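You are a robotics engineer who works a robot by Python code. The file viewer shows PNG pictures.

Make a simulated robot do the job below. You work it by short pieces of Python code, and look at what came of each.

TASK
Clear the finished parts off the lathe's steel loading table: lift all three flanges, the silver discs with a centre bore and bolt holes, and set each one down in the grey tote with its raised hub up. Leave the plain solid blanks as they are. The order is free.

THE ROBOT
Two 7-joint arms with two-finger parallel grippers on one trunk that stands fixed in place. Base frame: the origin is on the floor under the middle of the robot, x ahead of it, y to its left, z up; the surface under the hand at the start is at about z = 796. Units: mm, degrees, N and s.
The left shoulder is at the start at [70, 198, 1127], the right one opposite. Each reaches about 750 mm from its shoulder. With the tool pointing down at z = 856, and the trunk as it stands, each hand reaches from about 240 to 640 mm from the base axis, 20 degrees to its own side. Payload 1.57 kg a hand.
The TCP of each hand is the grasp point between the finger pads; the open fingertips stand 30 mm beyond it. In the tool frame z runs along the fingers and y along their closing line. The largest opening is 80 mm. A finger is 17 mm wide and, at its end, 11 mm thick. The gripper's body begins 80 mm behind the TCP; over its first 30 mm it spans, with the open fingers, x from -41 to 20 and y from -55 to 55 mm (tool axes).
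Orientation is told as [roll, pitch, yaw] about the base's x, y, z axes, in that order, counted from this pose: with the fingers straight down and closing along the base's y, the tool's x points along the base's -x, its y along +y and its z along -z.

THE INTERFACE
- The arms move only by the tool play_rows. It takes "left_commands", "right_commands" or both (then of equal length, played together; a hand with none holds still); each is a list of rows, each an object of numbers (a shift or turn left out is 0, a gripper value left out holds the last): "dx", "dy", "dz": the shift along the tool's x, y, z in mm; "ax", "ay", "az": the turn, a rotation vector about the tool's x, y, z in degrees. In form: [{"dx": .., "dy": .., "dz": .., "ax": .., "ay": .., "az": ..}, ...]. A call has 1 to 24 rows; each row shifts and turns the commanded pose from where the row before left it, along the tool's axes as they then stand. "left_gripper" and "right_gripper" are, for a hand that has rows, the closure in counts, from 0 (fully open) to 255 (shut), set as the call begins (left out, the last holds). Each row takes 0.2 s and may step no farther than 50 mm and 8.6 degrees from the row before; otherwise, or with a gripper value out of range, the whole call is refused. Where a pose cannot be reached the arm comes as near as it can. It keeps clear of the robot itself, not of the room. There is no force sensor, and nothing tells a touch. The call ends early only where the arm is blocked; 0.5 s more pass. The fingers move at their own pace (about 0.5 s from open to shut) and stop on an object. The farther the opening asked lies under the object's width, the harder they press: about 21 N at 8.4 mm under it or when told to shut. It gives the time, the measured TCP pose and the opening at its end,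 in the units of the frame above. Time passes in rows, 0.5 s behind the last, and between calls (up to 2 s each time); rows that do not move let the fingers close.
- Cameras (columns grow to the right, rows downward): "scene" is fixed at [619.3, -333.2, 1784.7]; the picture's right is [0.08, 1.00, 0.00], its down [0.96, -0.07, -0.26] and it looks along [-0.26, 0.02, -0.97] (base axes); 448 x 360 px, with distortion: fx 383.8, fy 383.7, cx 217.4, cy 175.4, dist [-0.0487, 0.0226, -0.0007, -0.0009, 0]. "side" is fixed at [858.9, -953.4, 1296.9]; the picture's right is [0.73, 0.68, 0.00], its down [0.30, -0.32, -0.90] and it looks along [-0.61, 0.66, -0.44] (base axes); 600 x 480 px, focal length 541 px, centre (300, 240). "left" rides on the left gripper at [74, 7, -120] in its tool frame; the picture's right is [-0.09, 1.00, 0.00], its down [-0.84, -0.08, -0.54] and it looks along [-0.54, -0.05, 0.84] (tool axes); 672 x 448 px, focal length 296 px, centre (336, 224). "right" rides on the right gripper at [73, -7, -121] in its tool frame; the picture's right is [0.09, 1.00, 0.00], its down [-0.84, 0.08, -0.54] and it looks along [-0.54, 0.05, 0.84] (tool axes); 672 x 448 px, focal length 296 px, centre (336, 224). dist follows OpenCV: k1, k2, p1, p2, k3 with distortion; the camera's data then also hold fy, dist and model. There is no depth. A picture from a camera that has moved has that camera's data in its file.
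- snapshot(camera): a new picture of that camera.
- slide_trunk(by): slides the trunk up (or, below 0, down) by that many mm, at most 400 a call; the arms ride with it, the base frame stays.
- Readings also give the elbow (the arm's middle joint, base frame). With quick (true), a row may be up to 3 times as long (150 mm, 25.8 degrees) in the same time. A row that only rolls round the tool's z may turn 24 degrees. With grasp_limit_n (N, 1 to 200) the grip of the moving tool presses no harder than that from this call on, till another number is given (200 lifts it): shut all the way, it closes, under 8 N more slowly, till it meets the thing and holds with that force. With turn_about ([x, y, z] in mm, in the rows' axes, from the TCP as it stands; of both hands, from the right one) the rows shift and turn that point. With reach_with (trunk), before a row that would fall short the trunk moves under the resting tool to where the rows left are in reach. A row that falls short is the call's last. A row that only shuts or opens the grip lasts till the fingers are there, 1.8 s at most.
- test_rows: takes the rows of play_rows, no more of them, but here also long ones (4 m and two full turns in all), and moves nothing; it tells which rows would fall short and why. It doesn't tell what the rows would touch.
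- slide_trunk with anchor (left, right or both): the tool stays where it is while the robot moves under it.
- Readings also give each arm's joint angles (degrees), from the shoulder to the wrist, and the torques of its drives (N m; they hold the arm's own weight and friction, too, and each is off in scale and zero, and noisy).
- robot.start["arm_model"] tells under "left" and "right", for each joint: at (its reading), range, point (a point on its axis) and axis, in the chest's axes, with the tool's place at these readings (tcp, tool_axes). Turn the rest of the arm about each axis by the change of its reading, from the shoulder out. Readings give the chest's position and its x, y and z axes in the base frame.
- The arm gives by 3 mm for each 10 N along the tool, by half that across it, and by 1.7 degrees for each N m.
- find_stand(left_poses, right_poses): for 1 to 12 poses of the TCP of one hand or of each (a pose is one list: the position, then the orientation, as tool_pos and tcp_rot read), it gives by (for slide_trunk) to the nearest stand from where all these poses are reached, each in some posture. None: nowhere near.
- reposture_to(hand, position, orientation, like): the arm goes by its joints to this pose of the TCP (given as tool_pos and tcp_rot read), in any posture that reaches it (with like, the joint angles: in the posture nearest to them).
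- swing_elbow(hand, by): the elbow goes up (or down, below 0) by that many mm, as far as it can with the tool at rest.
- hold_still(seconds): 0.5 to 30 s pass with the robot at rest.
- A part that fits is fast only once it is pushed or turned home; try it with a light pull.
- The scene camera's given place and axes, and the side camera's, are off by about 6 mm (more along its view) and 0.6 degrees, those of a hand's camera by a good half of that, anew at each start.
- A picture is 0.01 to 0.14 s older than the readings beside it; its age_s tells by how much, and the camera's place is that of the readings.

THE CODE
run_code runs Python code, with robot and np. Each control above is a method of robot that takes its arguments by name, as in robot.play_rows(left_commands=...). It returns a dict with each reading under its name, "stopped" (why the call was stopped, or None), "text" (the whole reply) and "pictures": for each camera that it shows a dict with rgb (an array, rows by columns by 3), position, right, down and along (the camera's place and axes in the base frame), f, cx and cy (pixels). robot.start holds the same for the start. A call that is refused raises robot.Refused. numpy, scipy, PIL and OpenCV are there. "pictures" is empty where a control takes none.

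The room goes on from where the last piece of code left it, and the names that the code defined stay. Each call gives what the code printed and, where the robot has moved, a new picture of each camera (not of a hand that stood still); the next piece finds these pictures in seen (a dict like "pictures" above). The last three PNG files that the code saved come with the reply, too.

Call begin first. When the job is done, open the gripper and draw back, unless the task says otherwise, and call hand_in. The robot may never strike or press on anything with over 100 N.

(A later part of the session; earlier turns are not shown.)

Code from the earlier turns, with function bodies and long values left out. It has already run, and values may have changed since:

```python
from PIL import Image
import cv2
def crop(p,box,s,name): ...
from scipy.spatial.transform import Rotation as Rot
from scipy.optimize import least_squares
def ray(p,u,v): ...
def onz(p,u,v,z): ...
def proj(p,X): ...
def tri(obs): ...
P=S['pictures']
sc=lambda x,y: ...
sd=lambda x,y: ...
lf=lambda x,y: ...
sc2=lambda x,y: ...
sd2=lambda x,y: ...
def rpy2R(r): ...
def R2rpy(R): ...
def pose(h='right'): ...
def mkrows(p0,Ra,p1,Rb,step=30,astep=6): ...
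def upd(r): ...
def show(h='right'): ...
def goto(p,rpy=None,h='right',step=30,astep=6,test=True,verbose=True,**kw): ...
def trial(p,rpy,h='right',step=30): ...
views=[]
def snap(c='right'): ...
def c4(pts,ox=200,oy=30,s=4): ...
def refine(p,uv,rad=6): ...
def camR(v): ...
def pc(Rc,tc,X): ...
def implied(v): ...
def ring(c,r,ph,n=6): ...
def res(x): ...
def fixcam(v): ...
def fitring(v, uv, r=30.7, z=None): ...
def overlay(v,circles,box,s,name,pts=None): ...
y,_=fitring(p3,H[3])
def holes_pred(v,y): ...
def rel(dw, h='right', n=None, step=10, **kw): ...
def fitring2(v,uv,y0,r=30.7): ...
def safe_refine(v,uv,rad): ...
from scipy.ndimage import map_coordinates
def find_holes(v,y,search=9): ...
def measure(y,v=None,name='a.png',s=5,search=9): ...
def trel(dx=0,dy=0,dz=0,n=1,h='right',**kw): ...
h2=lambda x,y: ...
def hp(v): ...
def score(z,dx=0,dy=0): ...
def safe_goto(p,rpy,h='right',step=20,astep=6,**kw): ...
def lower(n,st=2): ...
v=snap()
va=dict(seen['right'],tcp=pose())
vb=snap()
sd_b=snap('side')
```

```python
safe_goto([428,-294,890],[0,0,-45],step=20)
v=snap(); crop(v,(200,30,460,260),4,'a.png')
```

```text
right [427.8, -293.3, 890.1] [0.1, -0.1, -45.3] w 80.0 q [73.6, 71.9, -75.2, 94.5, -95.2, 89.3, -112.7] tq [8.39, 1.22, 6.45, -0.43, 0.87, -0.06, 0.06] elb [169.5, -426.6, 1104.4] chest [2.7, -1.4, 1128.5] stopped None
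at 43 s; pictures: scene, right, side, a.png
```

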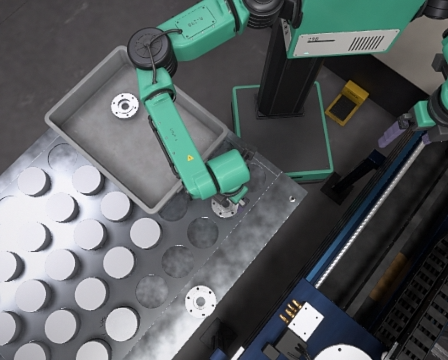

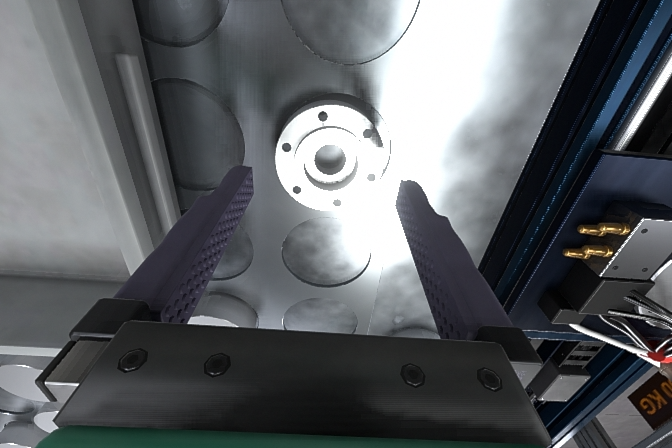

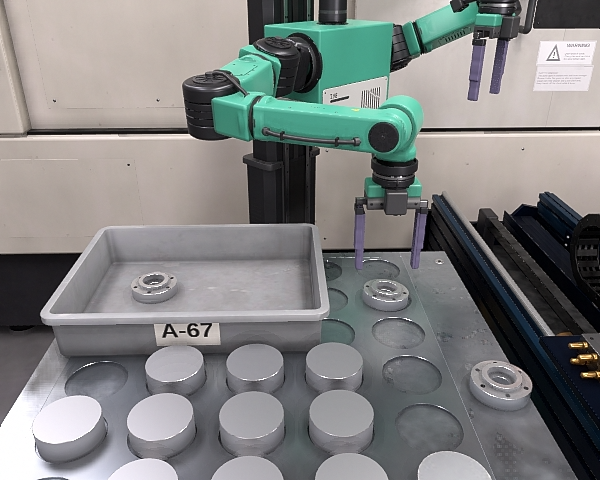

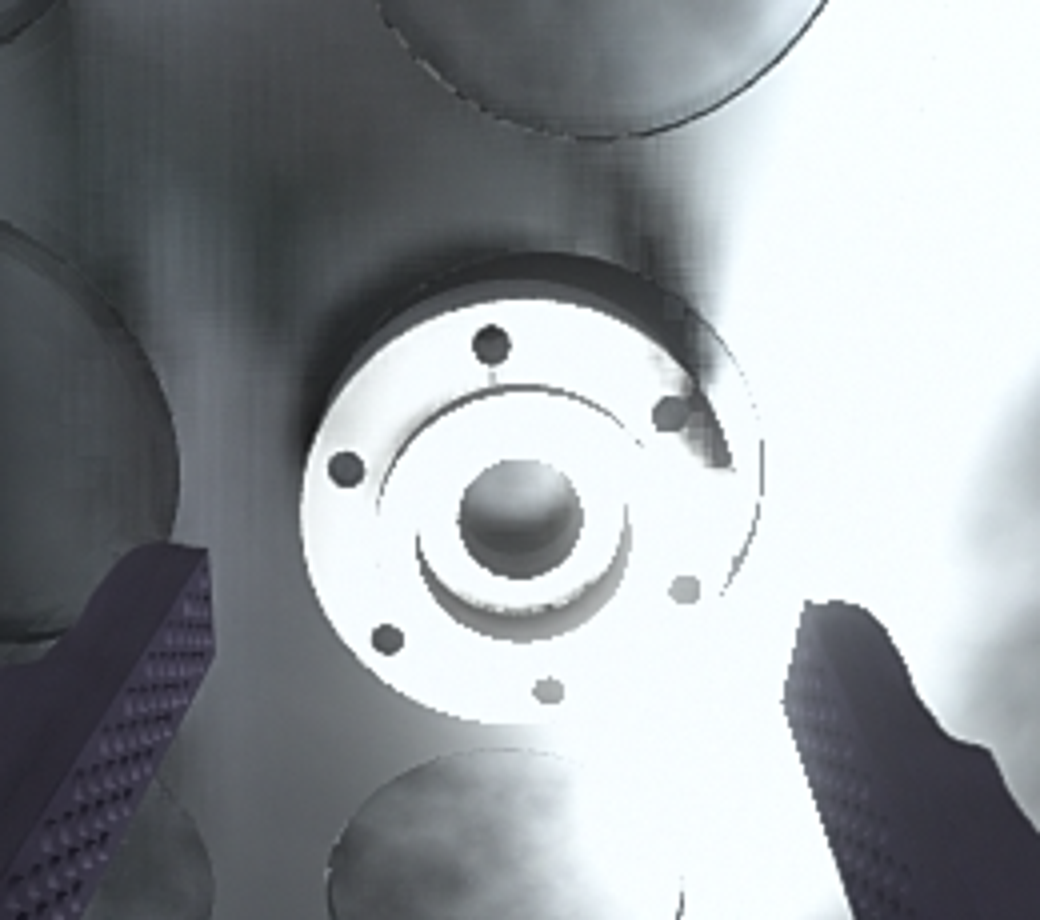

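```python
def ring6(y,r,dz=0,n=6):
    Rt=Rot.from_rotvec([y[4],y[5],0]).as_matrix()
    return y[:3]+ring([0,0,dz],r,y[3],n)@Rt.T
def find6(v,y,search=9):
    c=fixcam(v); g=v['rgb'].astype(float).mean(2); out=[]
    Rt=Rot.from_rotvec([y[4],y[5],0]).as_matrix()
    for X in ring6(y,30.7):
        q=proj(c,X)[0]; e=proj(c,X+ring([0,0,0],3.0,0,20)@Rt.T)-q
        du,dv=np.meshgrid(np.arange(-search,search+.1,.25),np.arange(-search,search+.1,.25))
        sm=lambda k:map_coordinates(g,[q[1]+dv[...,None]+k*e[:,1],q[0]+du[...,None]+k*e[:,0]],order=1,mode='nearest')
        D=sm(1.22)-sm(0.78); s_=np.sqrt(np.clip(D,0,None)).mean(-1)
        w=np.clip(s_-0.93*s_.max(),0,None); i=np.unravel_index(s_.argmax(),s_.shape)
        w=w*(np.hypot(du-du[i],dv-dv[i])<2.5)
        out.append(q+[(w*du).sum()/w.sum(),(w*dv).sum()/w.sum()])
    return np.array(out)
def fit6(v,uv,y0,thr=0.6):
    c=fixcam(v); idx=[i for i in range(6) if np.all(np.isfinite(uv[i]))]
    def go(idx):
        f=least_squares(lambda y:np.r_[(proj(c,ring6(y,30.7))[idx]-uv[idx]).ravel(),(y[4:]-y0[4:])*2],y0)
        return f.x,np.linalg.norm(f.fun[:-2].reshape(-1,2),axis=1)
    y,e=go(idx)
    while e.max()>thr and len(idx)>4:
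        idx=min(([j for j in idx if j!=i] for i in idx),key=lambda ii:(go(ii)[1]**2).sum()); y,e=go(idx)
    return y,np.sqrt((e**2).mean()),idx
def init6(v,uv,z):
    c=fixcam(v); Q=np.array([onz(c,*q,z) for q in uv]); c0=Q.mean(0)
    return np.r_[c0,np.arctan2(Q[0,1]-c0[1],Q[0,0]-c0[0]),0,0]
def m6(y,v=None,name='a.png',s=5,search=9):
    if v is None: v=snap()
    c=fixcam(v); yn,e,idx=fit6(v,find6(v,y,search),y); t,R=c['tool']
    n=Rot.from_rotvec([yn[4],yn[5],0]).apply([0,0,1])
    print('centre',np.round(yn[:4],2),'tilt',np.round(np.degrees(yn[4:]),1),'rms',round(e,2),idx,'in tool',np.round(R.T@(yn[:3]-t),2),'n tool',np.round(R.T@n,3),'tool',np.round(t,1),np.round(R2rpy(R),1))
    m=proj(c,yn[:3])[0].astype(int); box=np.array((m[0]-100,max(0,m[1]-85),m[0]+100,max(0,m[1]-85)+170))
    im=np.array(Image.fromarray(v['rgb']).crop(tuple(box)).resize((200*s,170*s),Image.BICUBIC))
    for X,col,rr in [(ring6(yn,37.6,0,60),(255,0,0),1),(ring6(yn,24.7,5.5,60),(0,0,255),1),(ring6(yn,30.7),(0,200,0),3)]:
        for q in (proj(c,X)+0.5-box[:2])*s: cv2.circle(im,(int(q[0]),int(q[1])),rr,col,-1)
    Image.fromarray(im).save(name)
    return yn,R.T@(yn[:3]-t)
uv=c4([(491,345),(346,469),(387,639),(548,691),(684,589),(668,414)])
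y2=init6(v,uv,818); y2,e=m6(y2,v); y2,e=m6(y2,v,search=3)
for k in (3,5,7): m6(np.r_[y,0,0],views[k],name='b.png')
```

```text
centre [ 430.   -295.39  817.72    2.59] tilt [-3.9  1.1] rms 0.05 [0, 1, 2, 3, 4, 5] in tool [-2.34  1.88 71.59] n tool [ 0.034  0.065 -0.997] tool [ 426.7 -295.1  889.3] [  0.2  -0.1 -45.3]
centre [ 430.01 -295.4   817.68    2.59] tilt [-4.  1.] rms 0.05 [0, 1, 2, 3, 4, 5] in tool [-2.36  1.89 71.63] n tool [ 0.035  0.065 -0.997] tool [ 426.7 -295.1  889.3] [  0.2  -0.1 -45.3]
centre [ 363.8  -222.13  815.66    3.01] tilt [ 0.  -0.4] rms 0.06 [0, 1, 2, 3, 4, 5] in tool [ 0.94 -2.38 73.34] n tool [ 0.011 -0.004 -1.   ] tool [ 366.3 -221.2  889. ] [  0.    0.3 -39.8]
centre [ 361.46 -221.96  815.59    3.01] tilt [ 0.  -0.3] rms 0.09 [1, 2, 3, 4, 5] in tool [-0.26 -1.06 33.73] n tool [ 0.01  -0.005 -1.   ] tool [ 362.1 -221.1  849.3] [ -0.1   0.4 -39.7]
centre [ 361.5  -221.17  813.7     3.01] tilt [-0.1 -0.2] rms 0.08 [1, 2, 3, 4, 5] in tool [-0.32  0.35 18.92] n tool [ 0.011 -0.002 -1.   ] tool [ 361.1 -221.3  832.6] [ -0.1   0.4 -39.7]
at 43 s; pictures: a.png, b.png
```

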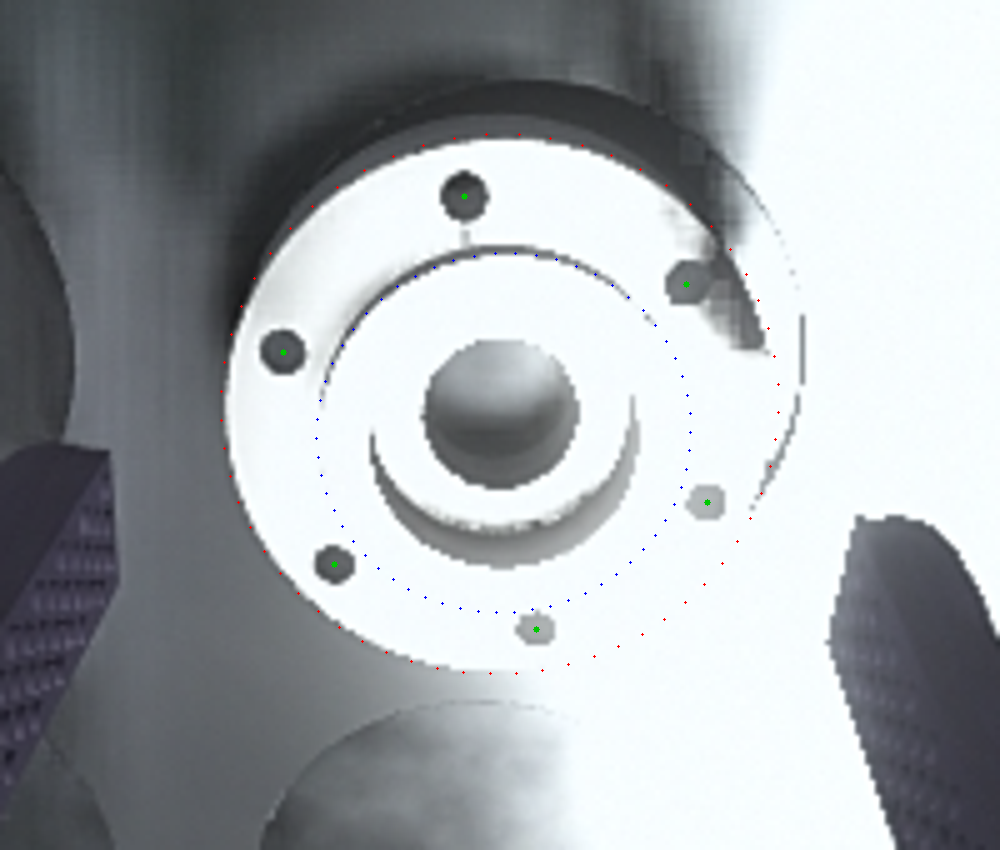

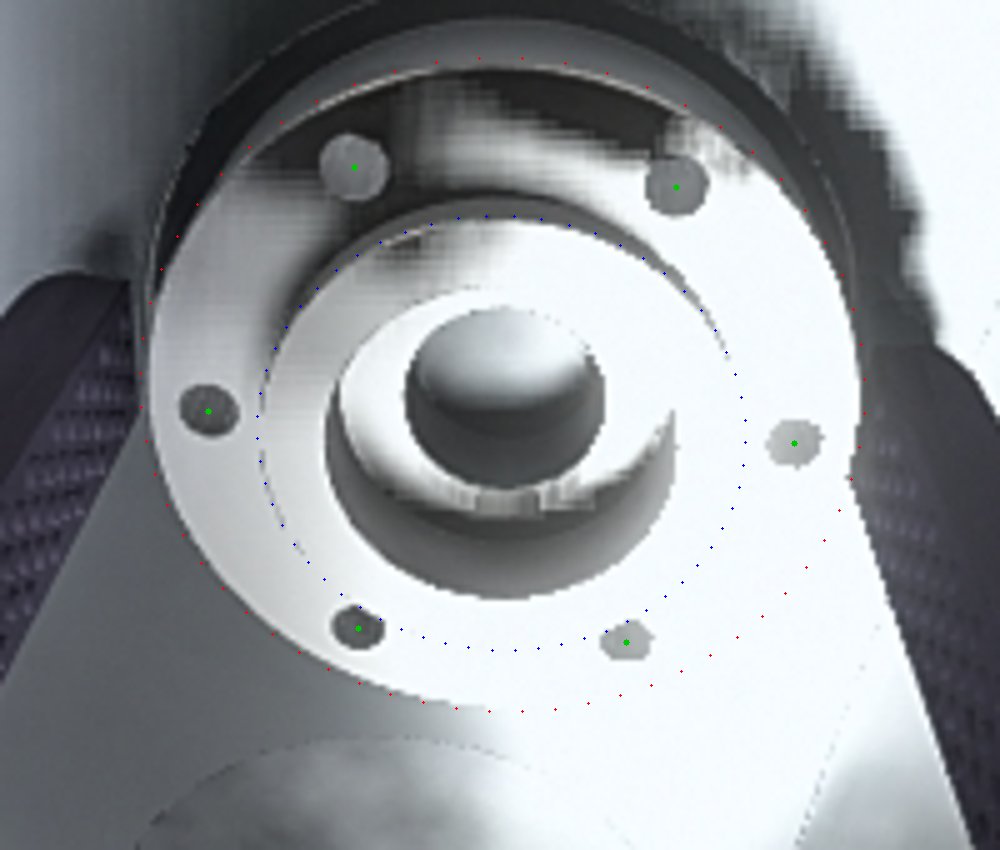

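```python
def move_tool(d,rv=(0,0,0),step=10,**kw):
    # d and rv in the current tool axes
    t,R=pose(); rows=mkrows(t,R,t+R@np.array(d,float),R@Rot.from_rotvec(np.radians(rv)).as_matrix(),step,4)
    r=robot.play_rows(right_commands=rows,**kw); upd(r); show(); return r
rv=np.array([3.8,-1.5,0]); Rr=Rot.from_rotvec(np.radians(rv)).as_matrix()
move_tool(e-Rr@[0,0,42],rv)
y2,e=m6(y2)
if abs(e[0])<5 and abs(e[1])<5:
    move_tool([e[0],0.7*e[1],e[2]-34],step=4)
    y2,e=m6(y2,name='b.png')
```

```text
right [432.4, -292.0, 860.4] [-4.0, -1.6, -45.3] w 80.0 q [77.0, 67.5, -83.0, 91.5, -98.1, 88.1, -110.6] tq [8.84, 0.73, 6.46, -0.32, 0.81, 0.06, 0.09] elb [191.9, -417.4, 1100.1] chest [2.4, -0.8, 1124.4] stopped None
centre [ 428.69 -294.32  817.57    2.6 ] tilt [-4.3  0.8] rms 0.09 [0, 1, 2, 3, 4, 5] in tool [ 0.61 -0.49 42.45] n tool [ 0.015 -0.005 -1.   ] tool [ 430.7 -291.5  859.9] [ -3.9  -1.6 -45.2]
right [432.3, -290.8, 852.7] [-4.0, -1.6, -45.2] w 80.0 q [76.1, 67.4, -83.3, 91.5, -98.4, 87.0, -110.5] tq [8.86, 0.86, 6.28, -0.34, 0.68, -0.1, 0.17] elb [188.8, -416.7, 1099.2] chest [2.6, -0.8, 1124.4] stopped None
centre [ 429.89 -294.23  818.58    2.59] tilt [-4.4  1.3] rms 0.11 [0, 1, 2, 3, 4, 5] in tool [-0.47 -0.28 34.63] n tool [ 0.012  0.001 -1.   ] tool [ 430.8 -291.4  853.1] [ -3.9  -1.5 -45.3]
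at 45 s; pictures: scene, right, side, a.png, b.png
```

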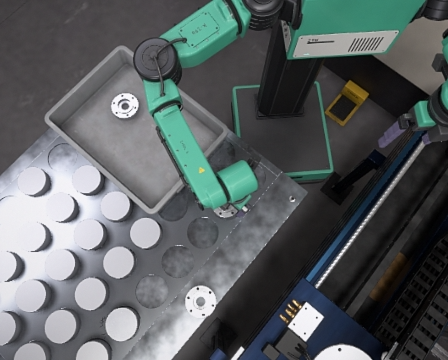

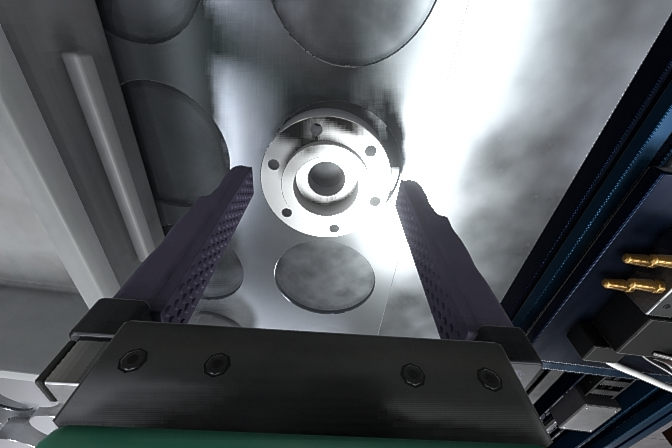

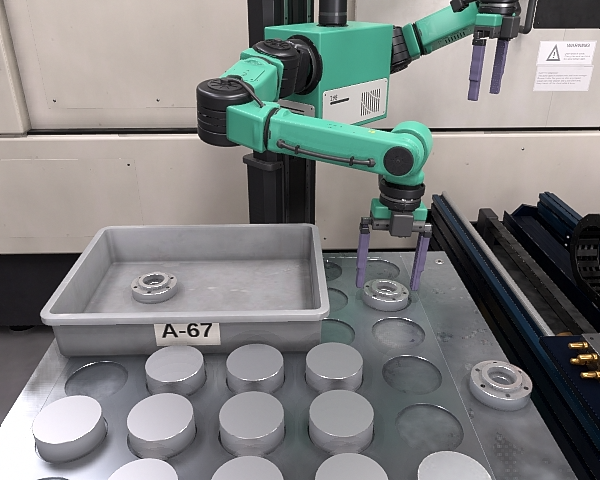

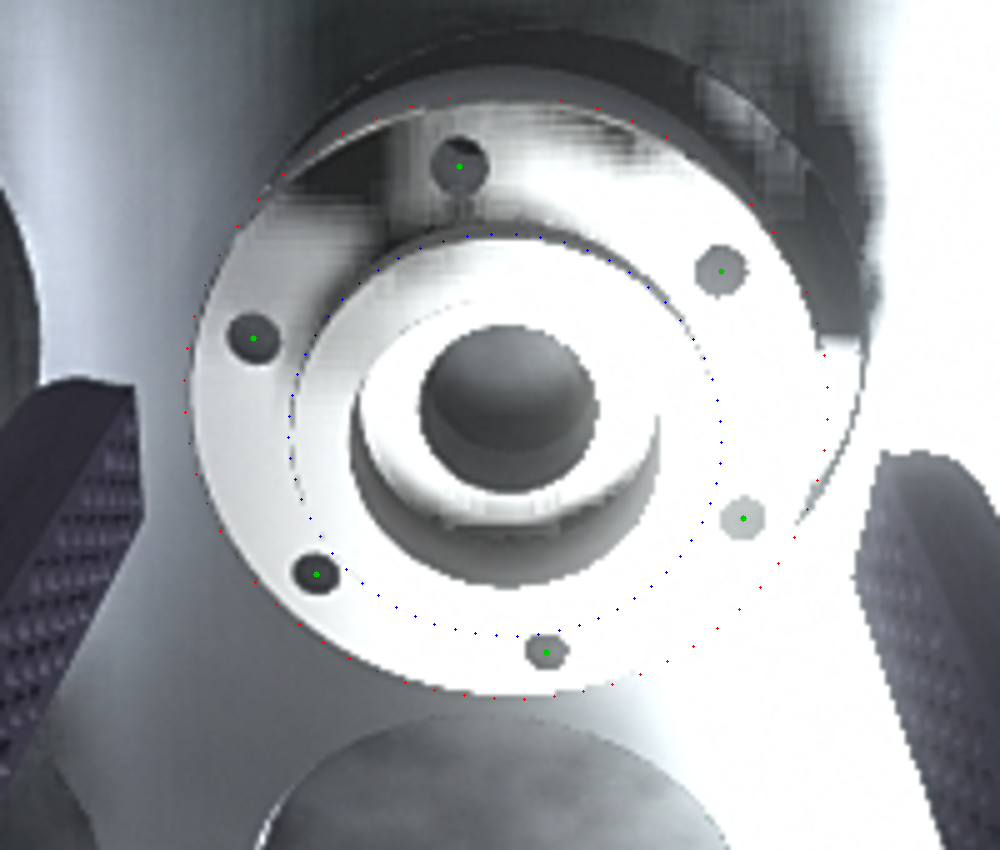

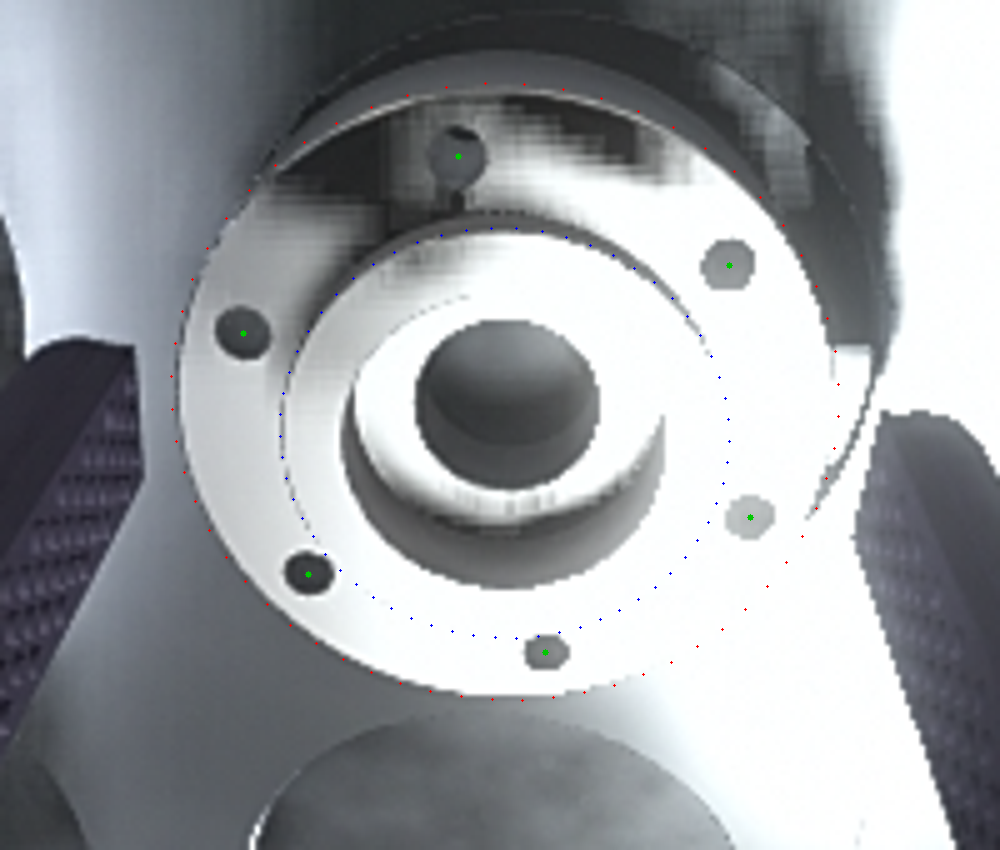

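```python
move_tool([0,0,7],step=3.5); y2,e=m6(y2)
assert abs(e[1])<1.6 and abs(e[0])<3
move_tool([0,0.5*e[1],e[2]-19.3],step=3.5); y2,e=m6(y2)
assert abs(e[1])<1.6 and abs(e[0])<3 and e[2]<22
trel(0,0,0,3,right_gripper=255); y2,e=m6(y2)
rel([0,0,25],step=6); y2[2]+=25; y2,e=m6(y2,name='b.png')
crop(snap('side'),(335,220,445,320),8,'c.png')
```

```text
right [429.9, -291.0, 844.9] [-4.0, -1.6, -45.2] w 80.0 q [75.3, 67.5, -83.6, 91.4, -98.7, 86.0, -110.5] tq [9.03, 1.84, 6.52, 0.08, 0.73, -0.08, 0.13] elb [187.2, -417.0, 1095.0] chest [2.6, -0.9, 1124.4] stopped None
centre [ 428.15 -293.67  818.51    2.6 ] tilt [-4.   1.1] rms 0.06 [1, 2, 3, 4, 5] in tool [-0.79  0.47 27.77] n tool [ 0.01  -0.004 -1.   ] tool [ 428.1 -291.6  846.2] [ -3.9  -1.5 -45.2]
right [431.6, -292.5, 836.4] [-4.0, -1.6, -45.3] w 80.0 q [74.4, 67.0, -84.0, 90.7, -99.1, 84.8, -110.6] tq [8.96, 1.91, 6.29, -0.2, 0.71, -0.11, 0.07] elb [190.3, -416.8, 1094.4] chest [2.6, -0.9, 1124.4] stopped None
centre [ 428.56 -294.21  818.16    2.6 ] tilt [-4.1  0.7] rms 0.12 [1, 2, 3, 4, 5] in tool [-0.58 -0.68 19.3 ] n tool [ 0.015 -0.009 -1.   ] tool [ 429.2 -292.   837.3] [ -3.9  -1.6 -45.3]
right [431.6, -292.5, 836.4] [-3.8, -1.4, -45.2] w 75.3 q [74.4, 67.0, -83.9, 90.5, -99.0, 84.8, -110.7] tq [9.13, 1.84, 6.43, -0.27, 0.83, -0.05, 0.07] elb [190.3, -416.8, 1094.4] chest [2.5, -1.0, 1124.4] stopped None
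centre [ 429.24 -293.66  817.1     2.6 ] tilt [-4.1  0.6] rms 0.13 [1, 2, 3, 4, 5] in tool [-0.66 -0.21 19.13] n tool [ 0.02 -0.01 -1.  ] tool [ 429.5 -291.8  836.1] [ -3.9  -1.3 -45.3]
right [432.2, -290.7, 861.9] [-3.9, -1.4, -45.3] w 75.3 q [76.7, 67.8, -82.3, 91.8, -97.9, 88.6, -110.7] tq [10.13, 1.79, 6.97, -0.27, 0.84, 0.06, 0.06] elb [192.0, -418.7, 1102.0] chest [2.7, -1.0, 1124.4] stopped None
centre [ 428.91 -294.3   841.92    2.6 ] tilt [-4.2  0.7] rms 0.13 [1, 2, 3, 4, 5] in tool [-0.67 -0.2  19.16] n tool [ 0.02  -0.009 -1.   ] tool [ 429.2 -292.4  861. ] [ -4.   -1.3 -45.2]
at 49 s; pictures: scene, right, side, a.png, b.png, c.png
```

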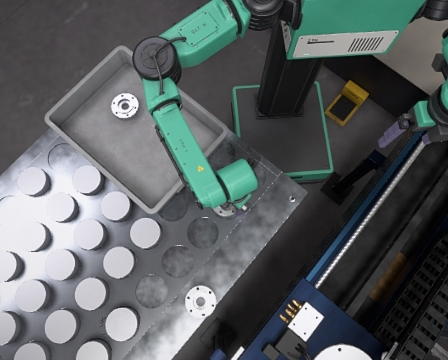

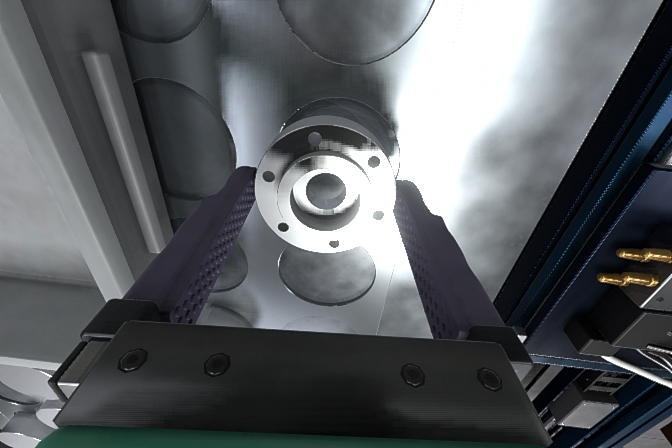

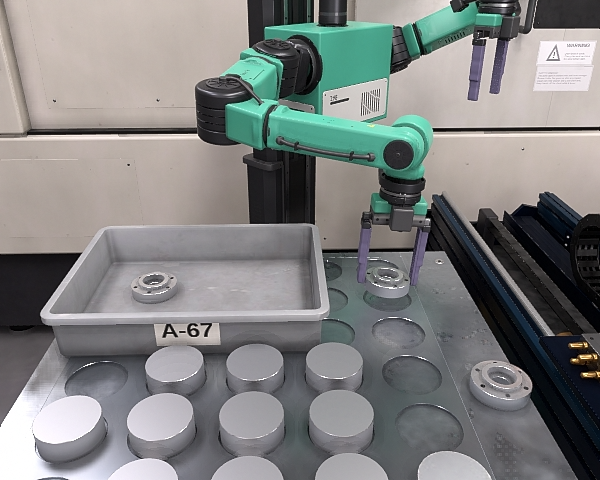

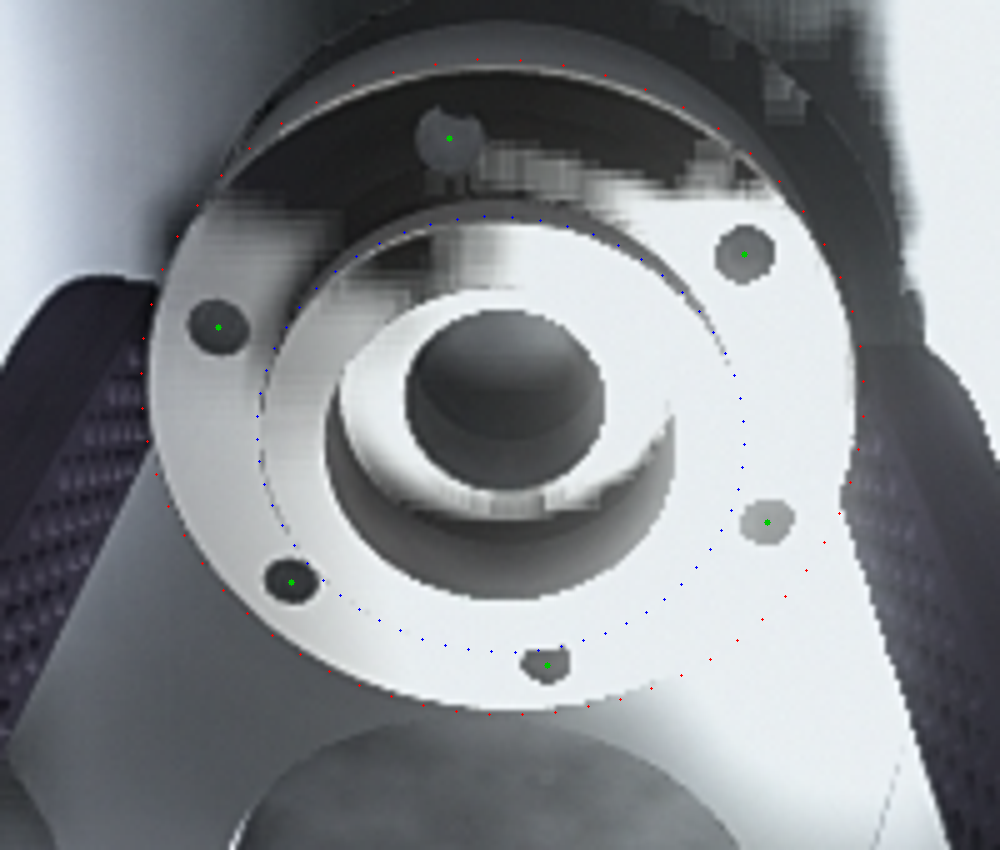

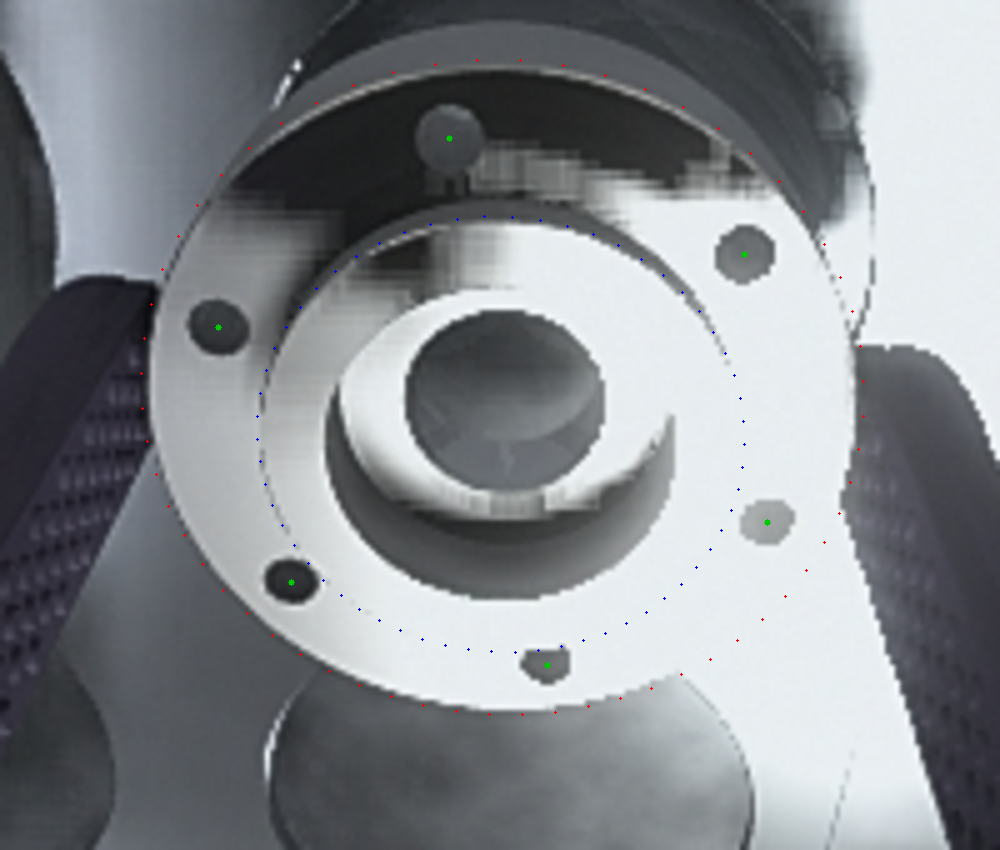

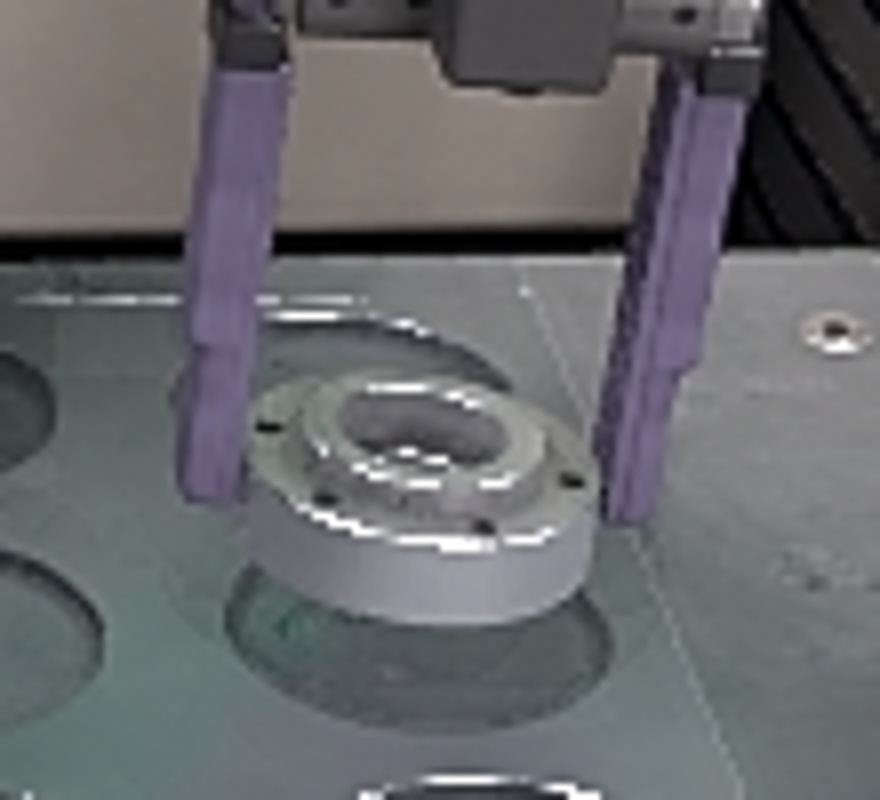

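```python
safe_goto([430,-293,975],[0,0,-45])
safe_goto([260,-422,975],[0,0,-55])
v=snap(); Image.fromarray(v['rgb']).save('a.png')
safe_goto([260,-422,853],[0,0,-55],step=15)
crop(snap('side'),(160,160,360,340),5,'c.png')
```

```text
right [429.2, -294.5, 975.2] [0.1, -0.1, -44.8] w 75.3 q [86.2, 70.4, -73.8, 92.9, -90.9, 102.5, -113.1] tq [9.11, 0.31, 6.75, -0.64, 0.81, -0.13, 0.13] elb [175.5, -427.3, 1125.9] chest [2.8, -1.2, 1124.4] stopped None
right [260.1, -421.8, 975.2] [-0.1, 0.0, -55.0] w 75.3 q [83.4, 118.7, -73.4, 113.7, -82.8, 98.5, -129.1] tq [1.67, 1.48, 6.67, -1.46, 0.78, -0.12, 0.15] elb [-24.3, -429.5, 1139.6] chest [2.5, -0.7, 1121.5] stopped None
right [260.2, -420.9, 854.4] [0.0, 0.0, -55.0] w 75.3 q [77.3, 117.5, -92.6, 114.2, -90.4, 74.8, -128.4] tq [1.7, 1.69, 6.12, -0.39, 0.77, -0.14, 0.16] elb [-21.6, -433.7, 1136.8] chest [1.9, -1.8, 1119.3] stopped None
at 56 s; pictures: scene, right, side, a.png, c.png
```

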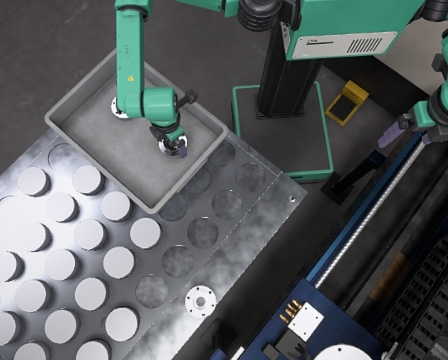

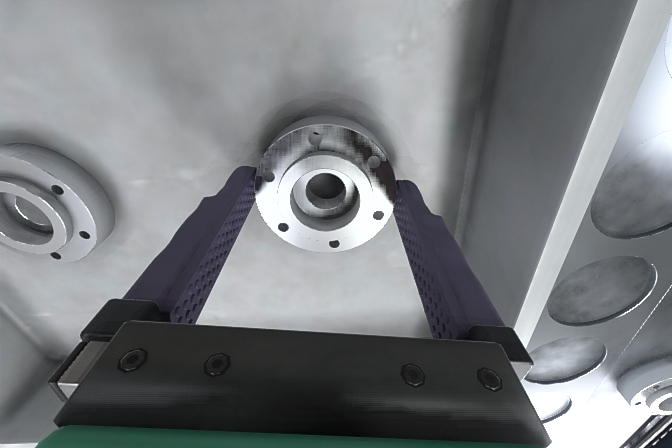

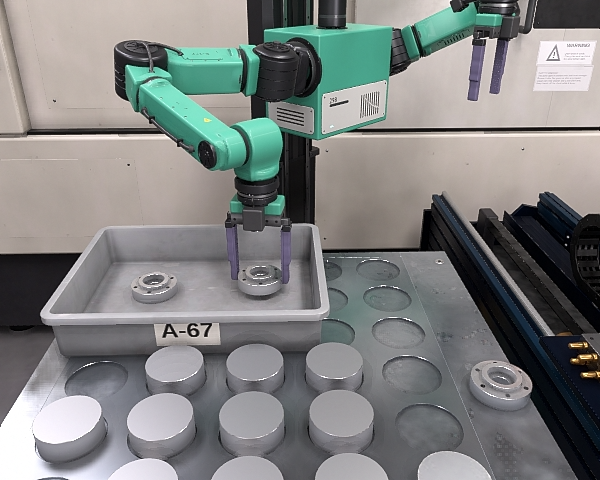

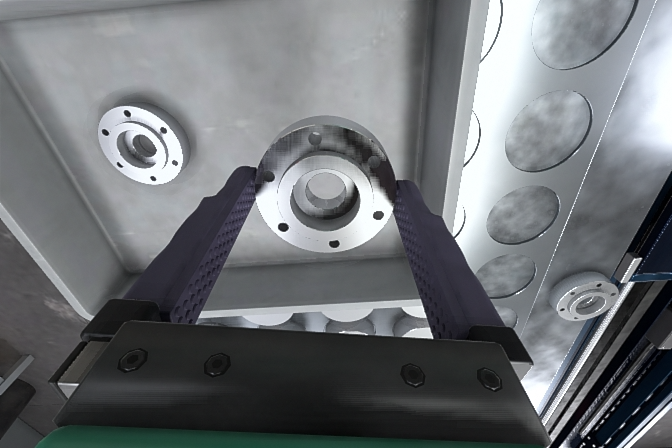

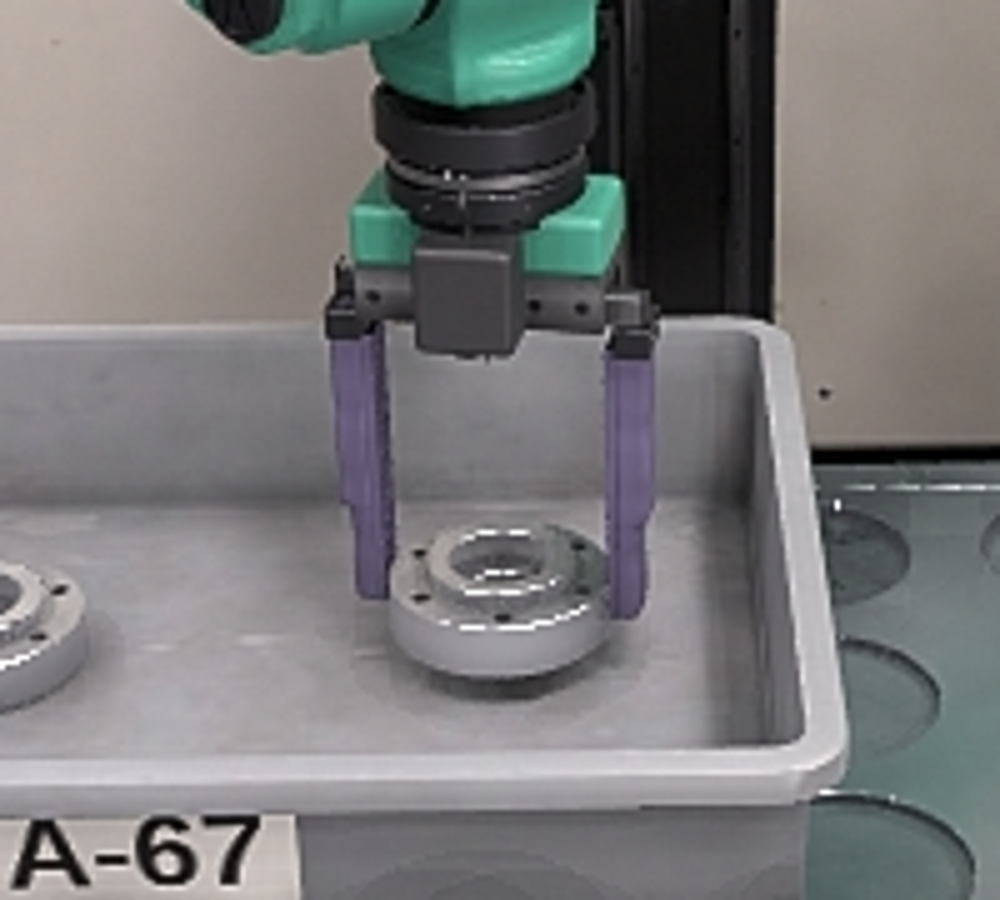

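```python
lower(2,4); lower(3,2)
```

```text
[258.7, -421.8, 847.2] 846.7 [0.0, 0.0, -55.0] [2.07, 2.13, 6.34, -0.35, 0.79, -0.1, 0.14] None
[259.2, -420.3, 845.3] 844.6 [0.0, 0.0, -55.0] [2.09, 2.06, 6.18, -0.57, 0.8, -0.1, 0.11] None
[259.4, -420.5, 842.6] 841.5 [0.0, 0.0, -55.0] [1.92, 1.66, 6.14, -0.74, 0.8, -0.12, 0.11] None
[259.2, -420.3, 842.3] 841.7 [-0.1, 0.0, -54.9] [1.21, 1.66, 4.79, -0.55, 0.9, -0.36, 0.06] None
[259.1, -420.2, 842.3] 841.7 [-0.1, 0.0, -54.9] [0.58, 1.19, 3.84, -0.69, 0.47, 0.03, 0.23] None
at 58 s; pictures: scene, right, side
```

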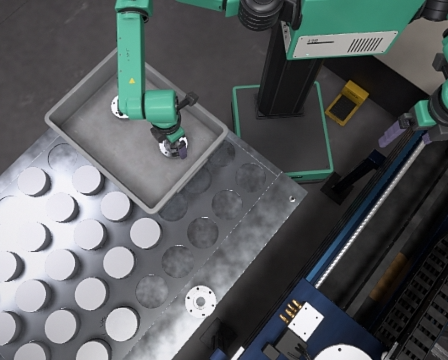

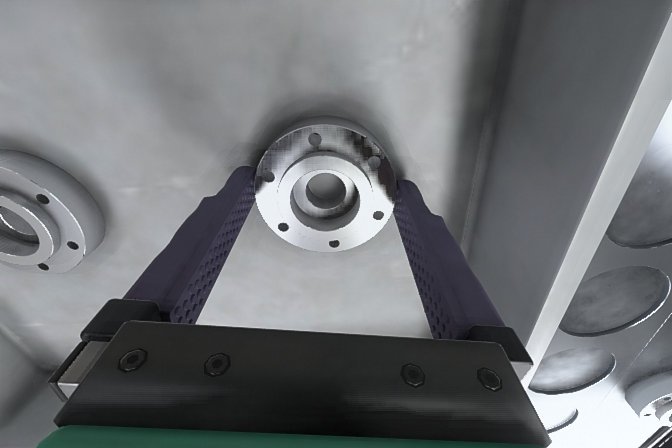

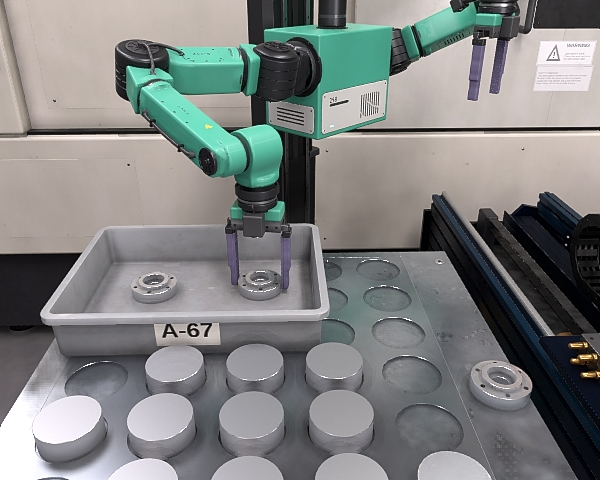

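```python
trel(0,0,-3,1)
trel(0,0,0,3,right_gripper=0)
trel(0,0,-20,4)
safe_goto([260,-421,985],[0,0,-55],step=25)
def test_path(poses):
    p0,Ra=pose(); rows=[]
    for p,rpy in poses:
        Rb=rpy2R(rpy); rows+=mkrows(p0,Ra,np.array(p,float),Rb,150,25); p0,Ra=np.array(p,float),Rb
    print(len(rows),robot.test_rows(right_commands=rows)['text'])
test_path([([450,-340,985],[0,-10,-30]),([600,-353,900],[0,-35,-20]),([654,-371,830],[0,-35,-20])])
test_path([([450,-340,985],[0,-10,-30]),([600,-353,900],[0,-35,-20]),([654,-371,830],[0,-35,-20]),([640,-366,880],[0,-35,-20]),([520,-350,990],[0,-35,-30]),([255,-540,990],[0,-35,-90]),([255,-540,836],[0,-35,-90])])
```

```text
right [259.2, -420.2, 842.3] [-0.1, -0.1, -55.0] w 75.3 q [76.3, 116.8, -94.0, 113.7, -91.1, 72.7, -128.1] tq [1.52, 2.18, 5.66, -0.55, 0.59, -0.18, 0.07] elb [-15.3, -433.8, 1140.4] chest [2.5, -2.5, 1120.0] stopped None
right [259.0, -420.3, 842.0] [-0.1, 0.0, -55.0] w 79.8 q [76.3, 116.7, -94.0, 113.5, -91.0, 72.6, -128.3] tq [2.01, 2.2, 5.65, -0.7, 0.74, -0.07, 0.11] elb [-16.9, -432.5, 1139.4] chest [2.4, -2.2, 1120.1] stopped None
right [259.7, -421.8, 862.2] [-0.1, 0.0, -55.0] w 79.8 q [76.7, 118.0, -90.6, 114.3, -89.5, 76.1, -128.8] tq [1.97, 2.31, 5.98, -1.01, 0.81, -0.02, 0.07] elb [-18.5, -431.3, 1139.3] chest [2.4, -2.2, 1120.1] stopped None
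right [258.5, -420.1, 984.9] [-0.1, 0.0, -55.0] w 79.8 q [80.9, 119.1, -71.0, 113.6, -81.6, 98.2, -129.1] tq [1.34, 0.82, 5.65, -1.65, 0.71, -0.1, 0.12] elb [-23.1, -430.3, 1148.9] chest [2.3, -1.1, 1125.8] stopped None
5 every row is in reach
13 every row is in reach
at 63 s; pictures: scene, right, side
```

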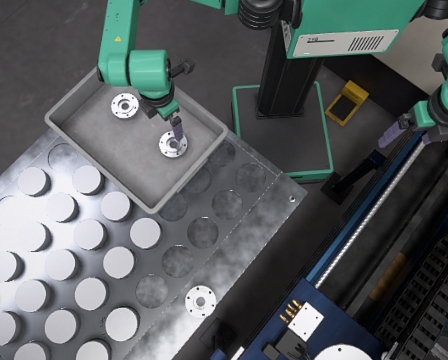

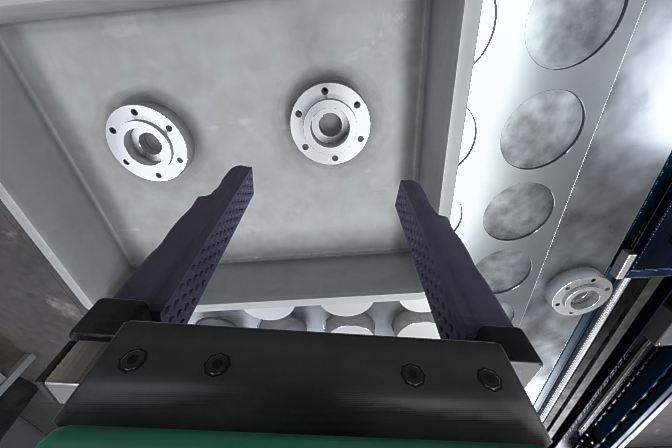

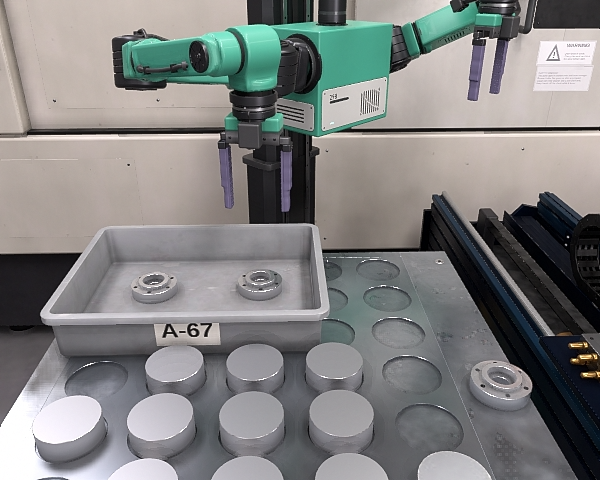

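```python
safe_goto([450,-340,985],[0,-10,-30],step=30)
safe_goto([610,-355,915],[0,-35,-20],step=25)
v=snap(); crop(v,(200,30,460,260),4,'a.png')
print(proj(fixcam(v),[666,-375,816]))
```

```text
right [450.9, -341.1, 984.7] [0.2, -9.7, -30.2] w 79.8 q [78.4, 74.1, -62.4, 92.5, -99.7, 99.7, -134.1] tq [8.13, 1.69, 6.5, -0.26, 0.7, -0.23, 0.15] elb [165.4, -432.2, 1119.6] chest [2.6, -1.3, 1125.0] stopped None
right [610.9, -354.2, 916.4] [-0.1, -35.3, -19.7] w 79.8 q [73.7, 58.7, -69.2, 72.6, -120.2, 64.1, -144.1] tq [10.91, 2.03, 6.55, 0.45, 0.36, -0.52, 0.15] elb [218.9, -396.4, 1096.7] chest [4.0, -0.1, 1127.8] stopped None
[[331.2595579  127.69763038]]
at 66 s; pictures: scene, right, side, a.png
```

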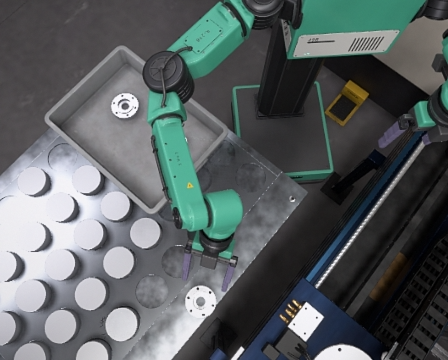

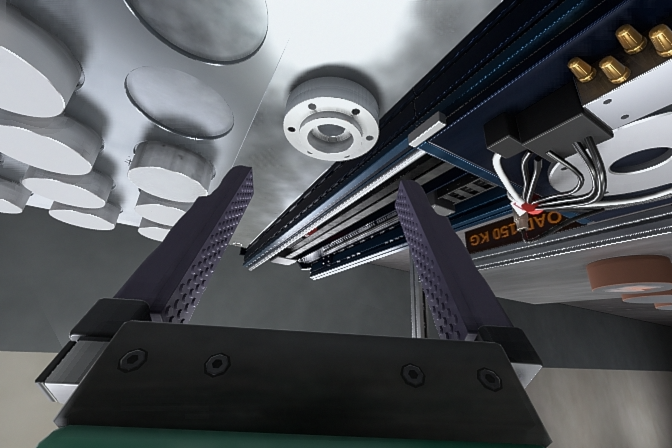

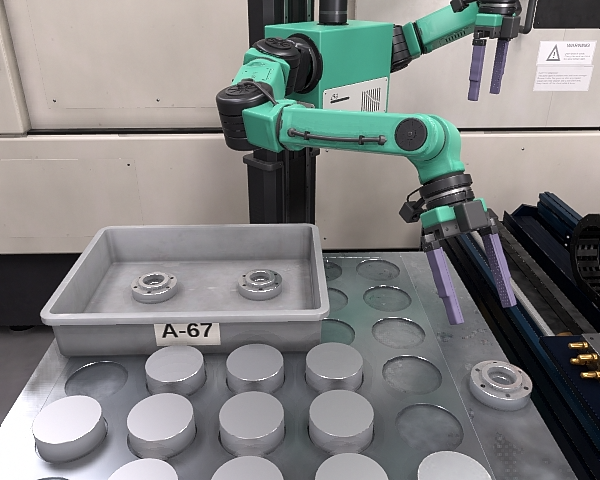

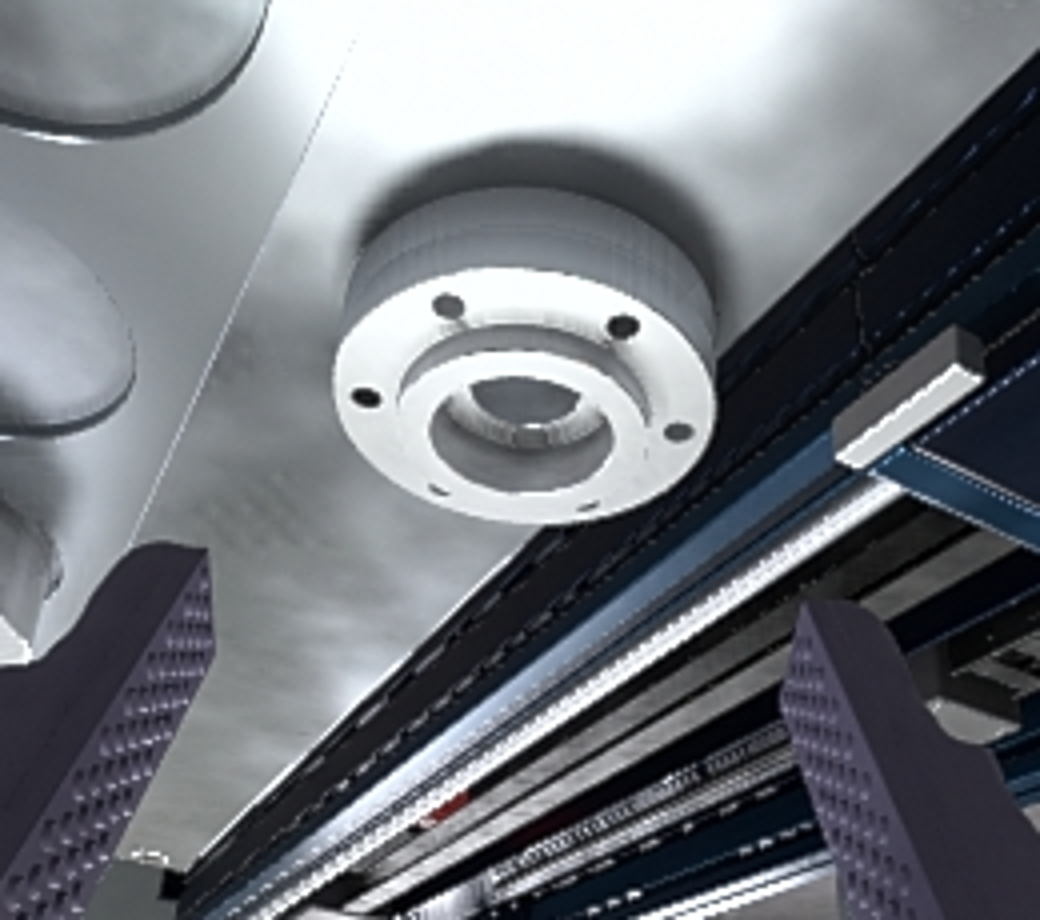

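```python
uv4=c4([(448,305),(366,397),(678,432),(623,326)])
c=fixcam(v); Q=np.array([onz(c,*q,816) for q in uv4]); c0=(Q[1]+Q[2])/2
y3=np.r_[c0,np.arctan2(Q[0,1]-c0[1],Q[0,0]-c0[0])]
USE=[0,1,4,5]
def m4(y,v=None,name='a.png',s=5,search=7):
    if v is None: v=snap()
    c=fixcam(v); uv=find6(v,np.r_[y[:4],0,0],search)
    uv[[i for i in range(6) if i not in USE]]=np.nan
    yn,e,idx=fitring2(v,uv,y[:4]); t,R=c['tool']
    print('centre',np.round(yn,2),'rms',round(e,2),idx,'in tool',np.round(R.T@(yn[:3]-t),2),'tool',np.round(t,1),np.round(R2rpy(R),1))
    m=proj(c,yn[:3])[0].astype(int); box=(m[0]-100,max(0,m[1]-85),m[0]+100,max(0,m[1]-85)+170)
    overlay(v,[(yn[:3],37.6,(255,0,0)),(yn[:3]+[0,0,5.5],24.7,(0,0,255)),(yn[:3]-[0,0,20],37.6,(0,255,0))],box,s,name,pts=ring(yn[:3],30.7,yn[3]))
    return yn,R.T@(yn[:3]-t)
y3,e=m4(y3,v)
print('stop block',tri([(c,*c4([(845,462)])[0]),(fixcam(views[-2]) if False else P['scene'],*proj(P['scene'],onz(P['scene'],241,348,830))[0])]))
# hover straight above the grip pose
t,R=pose(); G=np.array([-3,0,18.7])
tgt=y3[:3]-R@G; print('grip tcp',tgt)
safe_goto(tgt+[-5,2,38],[0,-35,-20],step=12)
y3,e=m4(y3,name='b.png')
```

```text
centre [ 667.72 -375.84  819.91   -2.98] rms 0.05 [0, 1, 4, 5] in tool [  5.14   0.96 114.  ] tool [ 609.2 -355.5  915.7] [ -0.1 -35.5 -19.8]
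stop block (array([ 792.91331948, -301.719493  ,  748.84856659]), [array([13. , -0.6]), array([-6. ,  0.1])])
grip tcp [ 655.25447369 -371.34482584  833.4350778 ]
right [649.8, -369.6, 871.7] [0.0, -35.1, -20.4] w 79.8 q [71.7, 47.5, -69.1, 51.5, -119.4, 55.7, -152.7] tq [12.45, 2.25, 5.31, 0.98, 0.48, -0.52, 0.16] elb [250.1, -364.7, 1078.5] chest [3.6, -0.1, 1127.8] stopped None
centre [ 667.44 -375.61  819.2    -2.98] rms 0.08 [0, 1, 4, 5] in tool [13.55  0.94 54.21] tool [ 648.4 -369.5  871.4] [ -0.  -35.  -20.3]
at 68 s; pictures: scene, right, side, a.png, b.png
```

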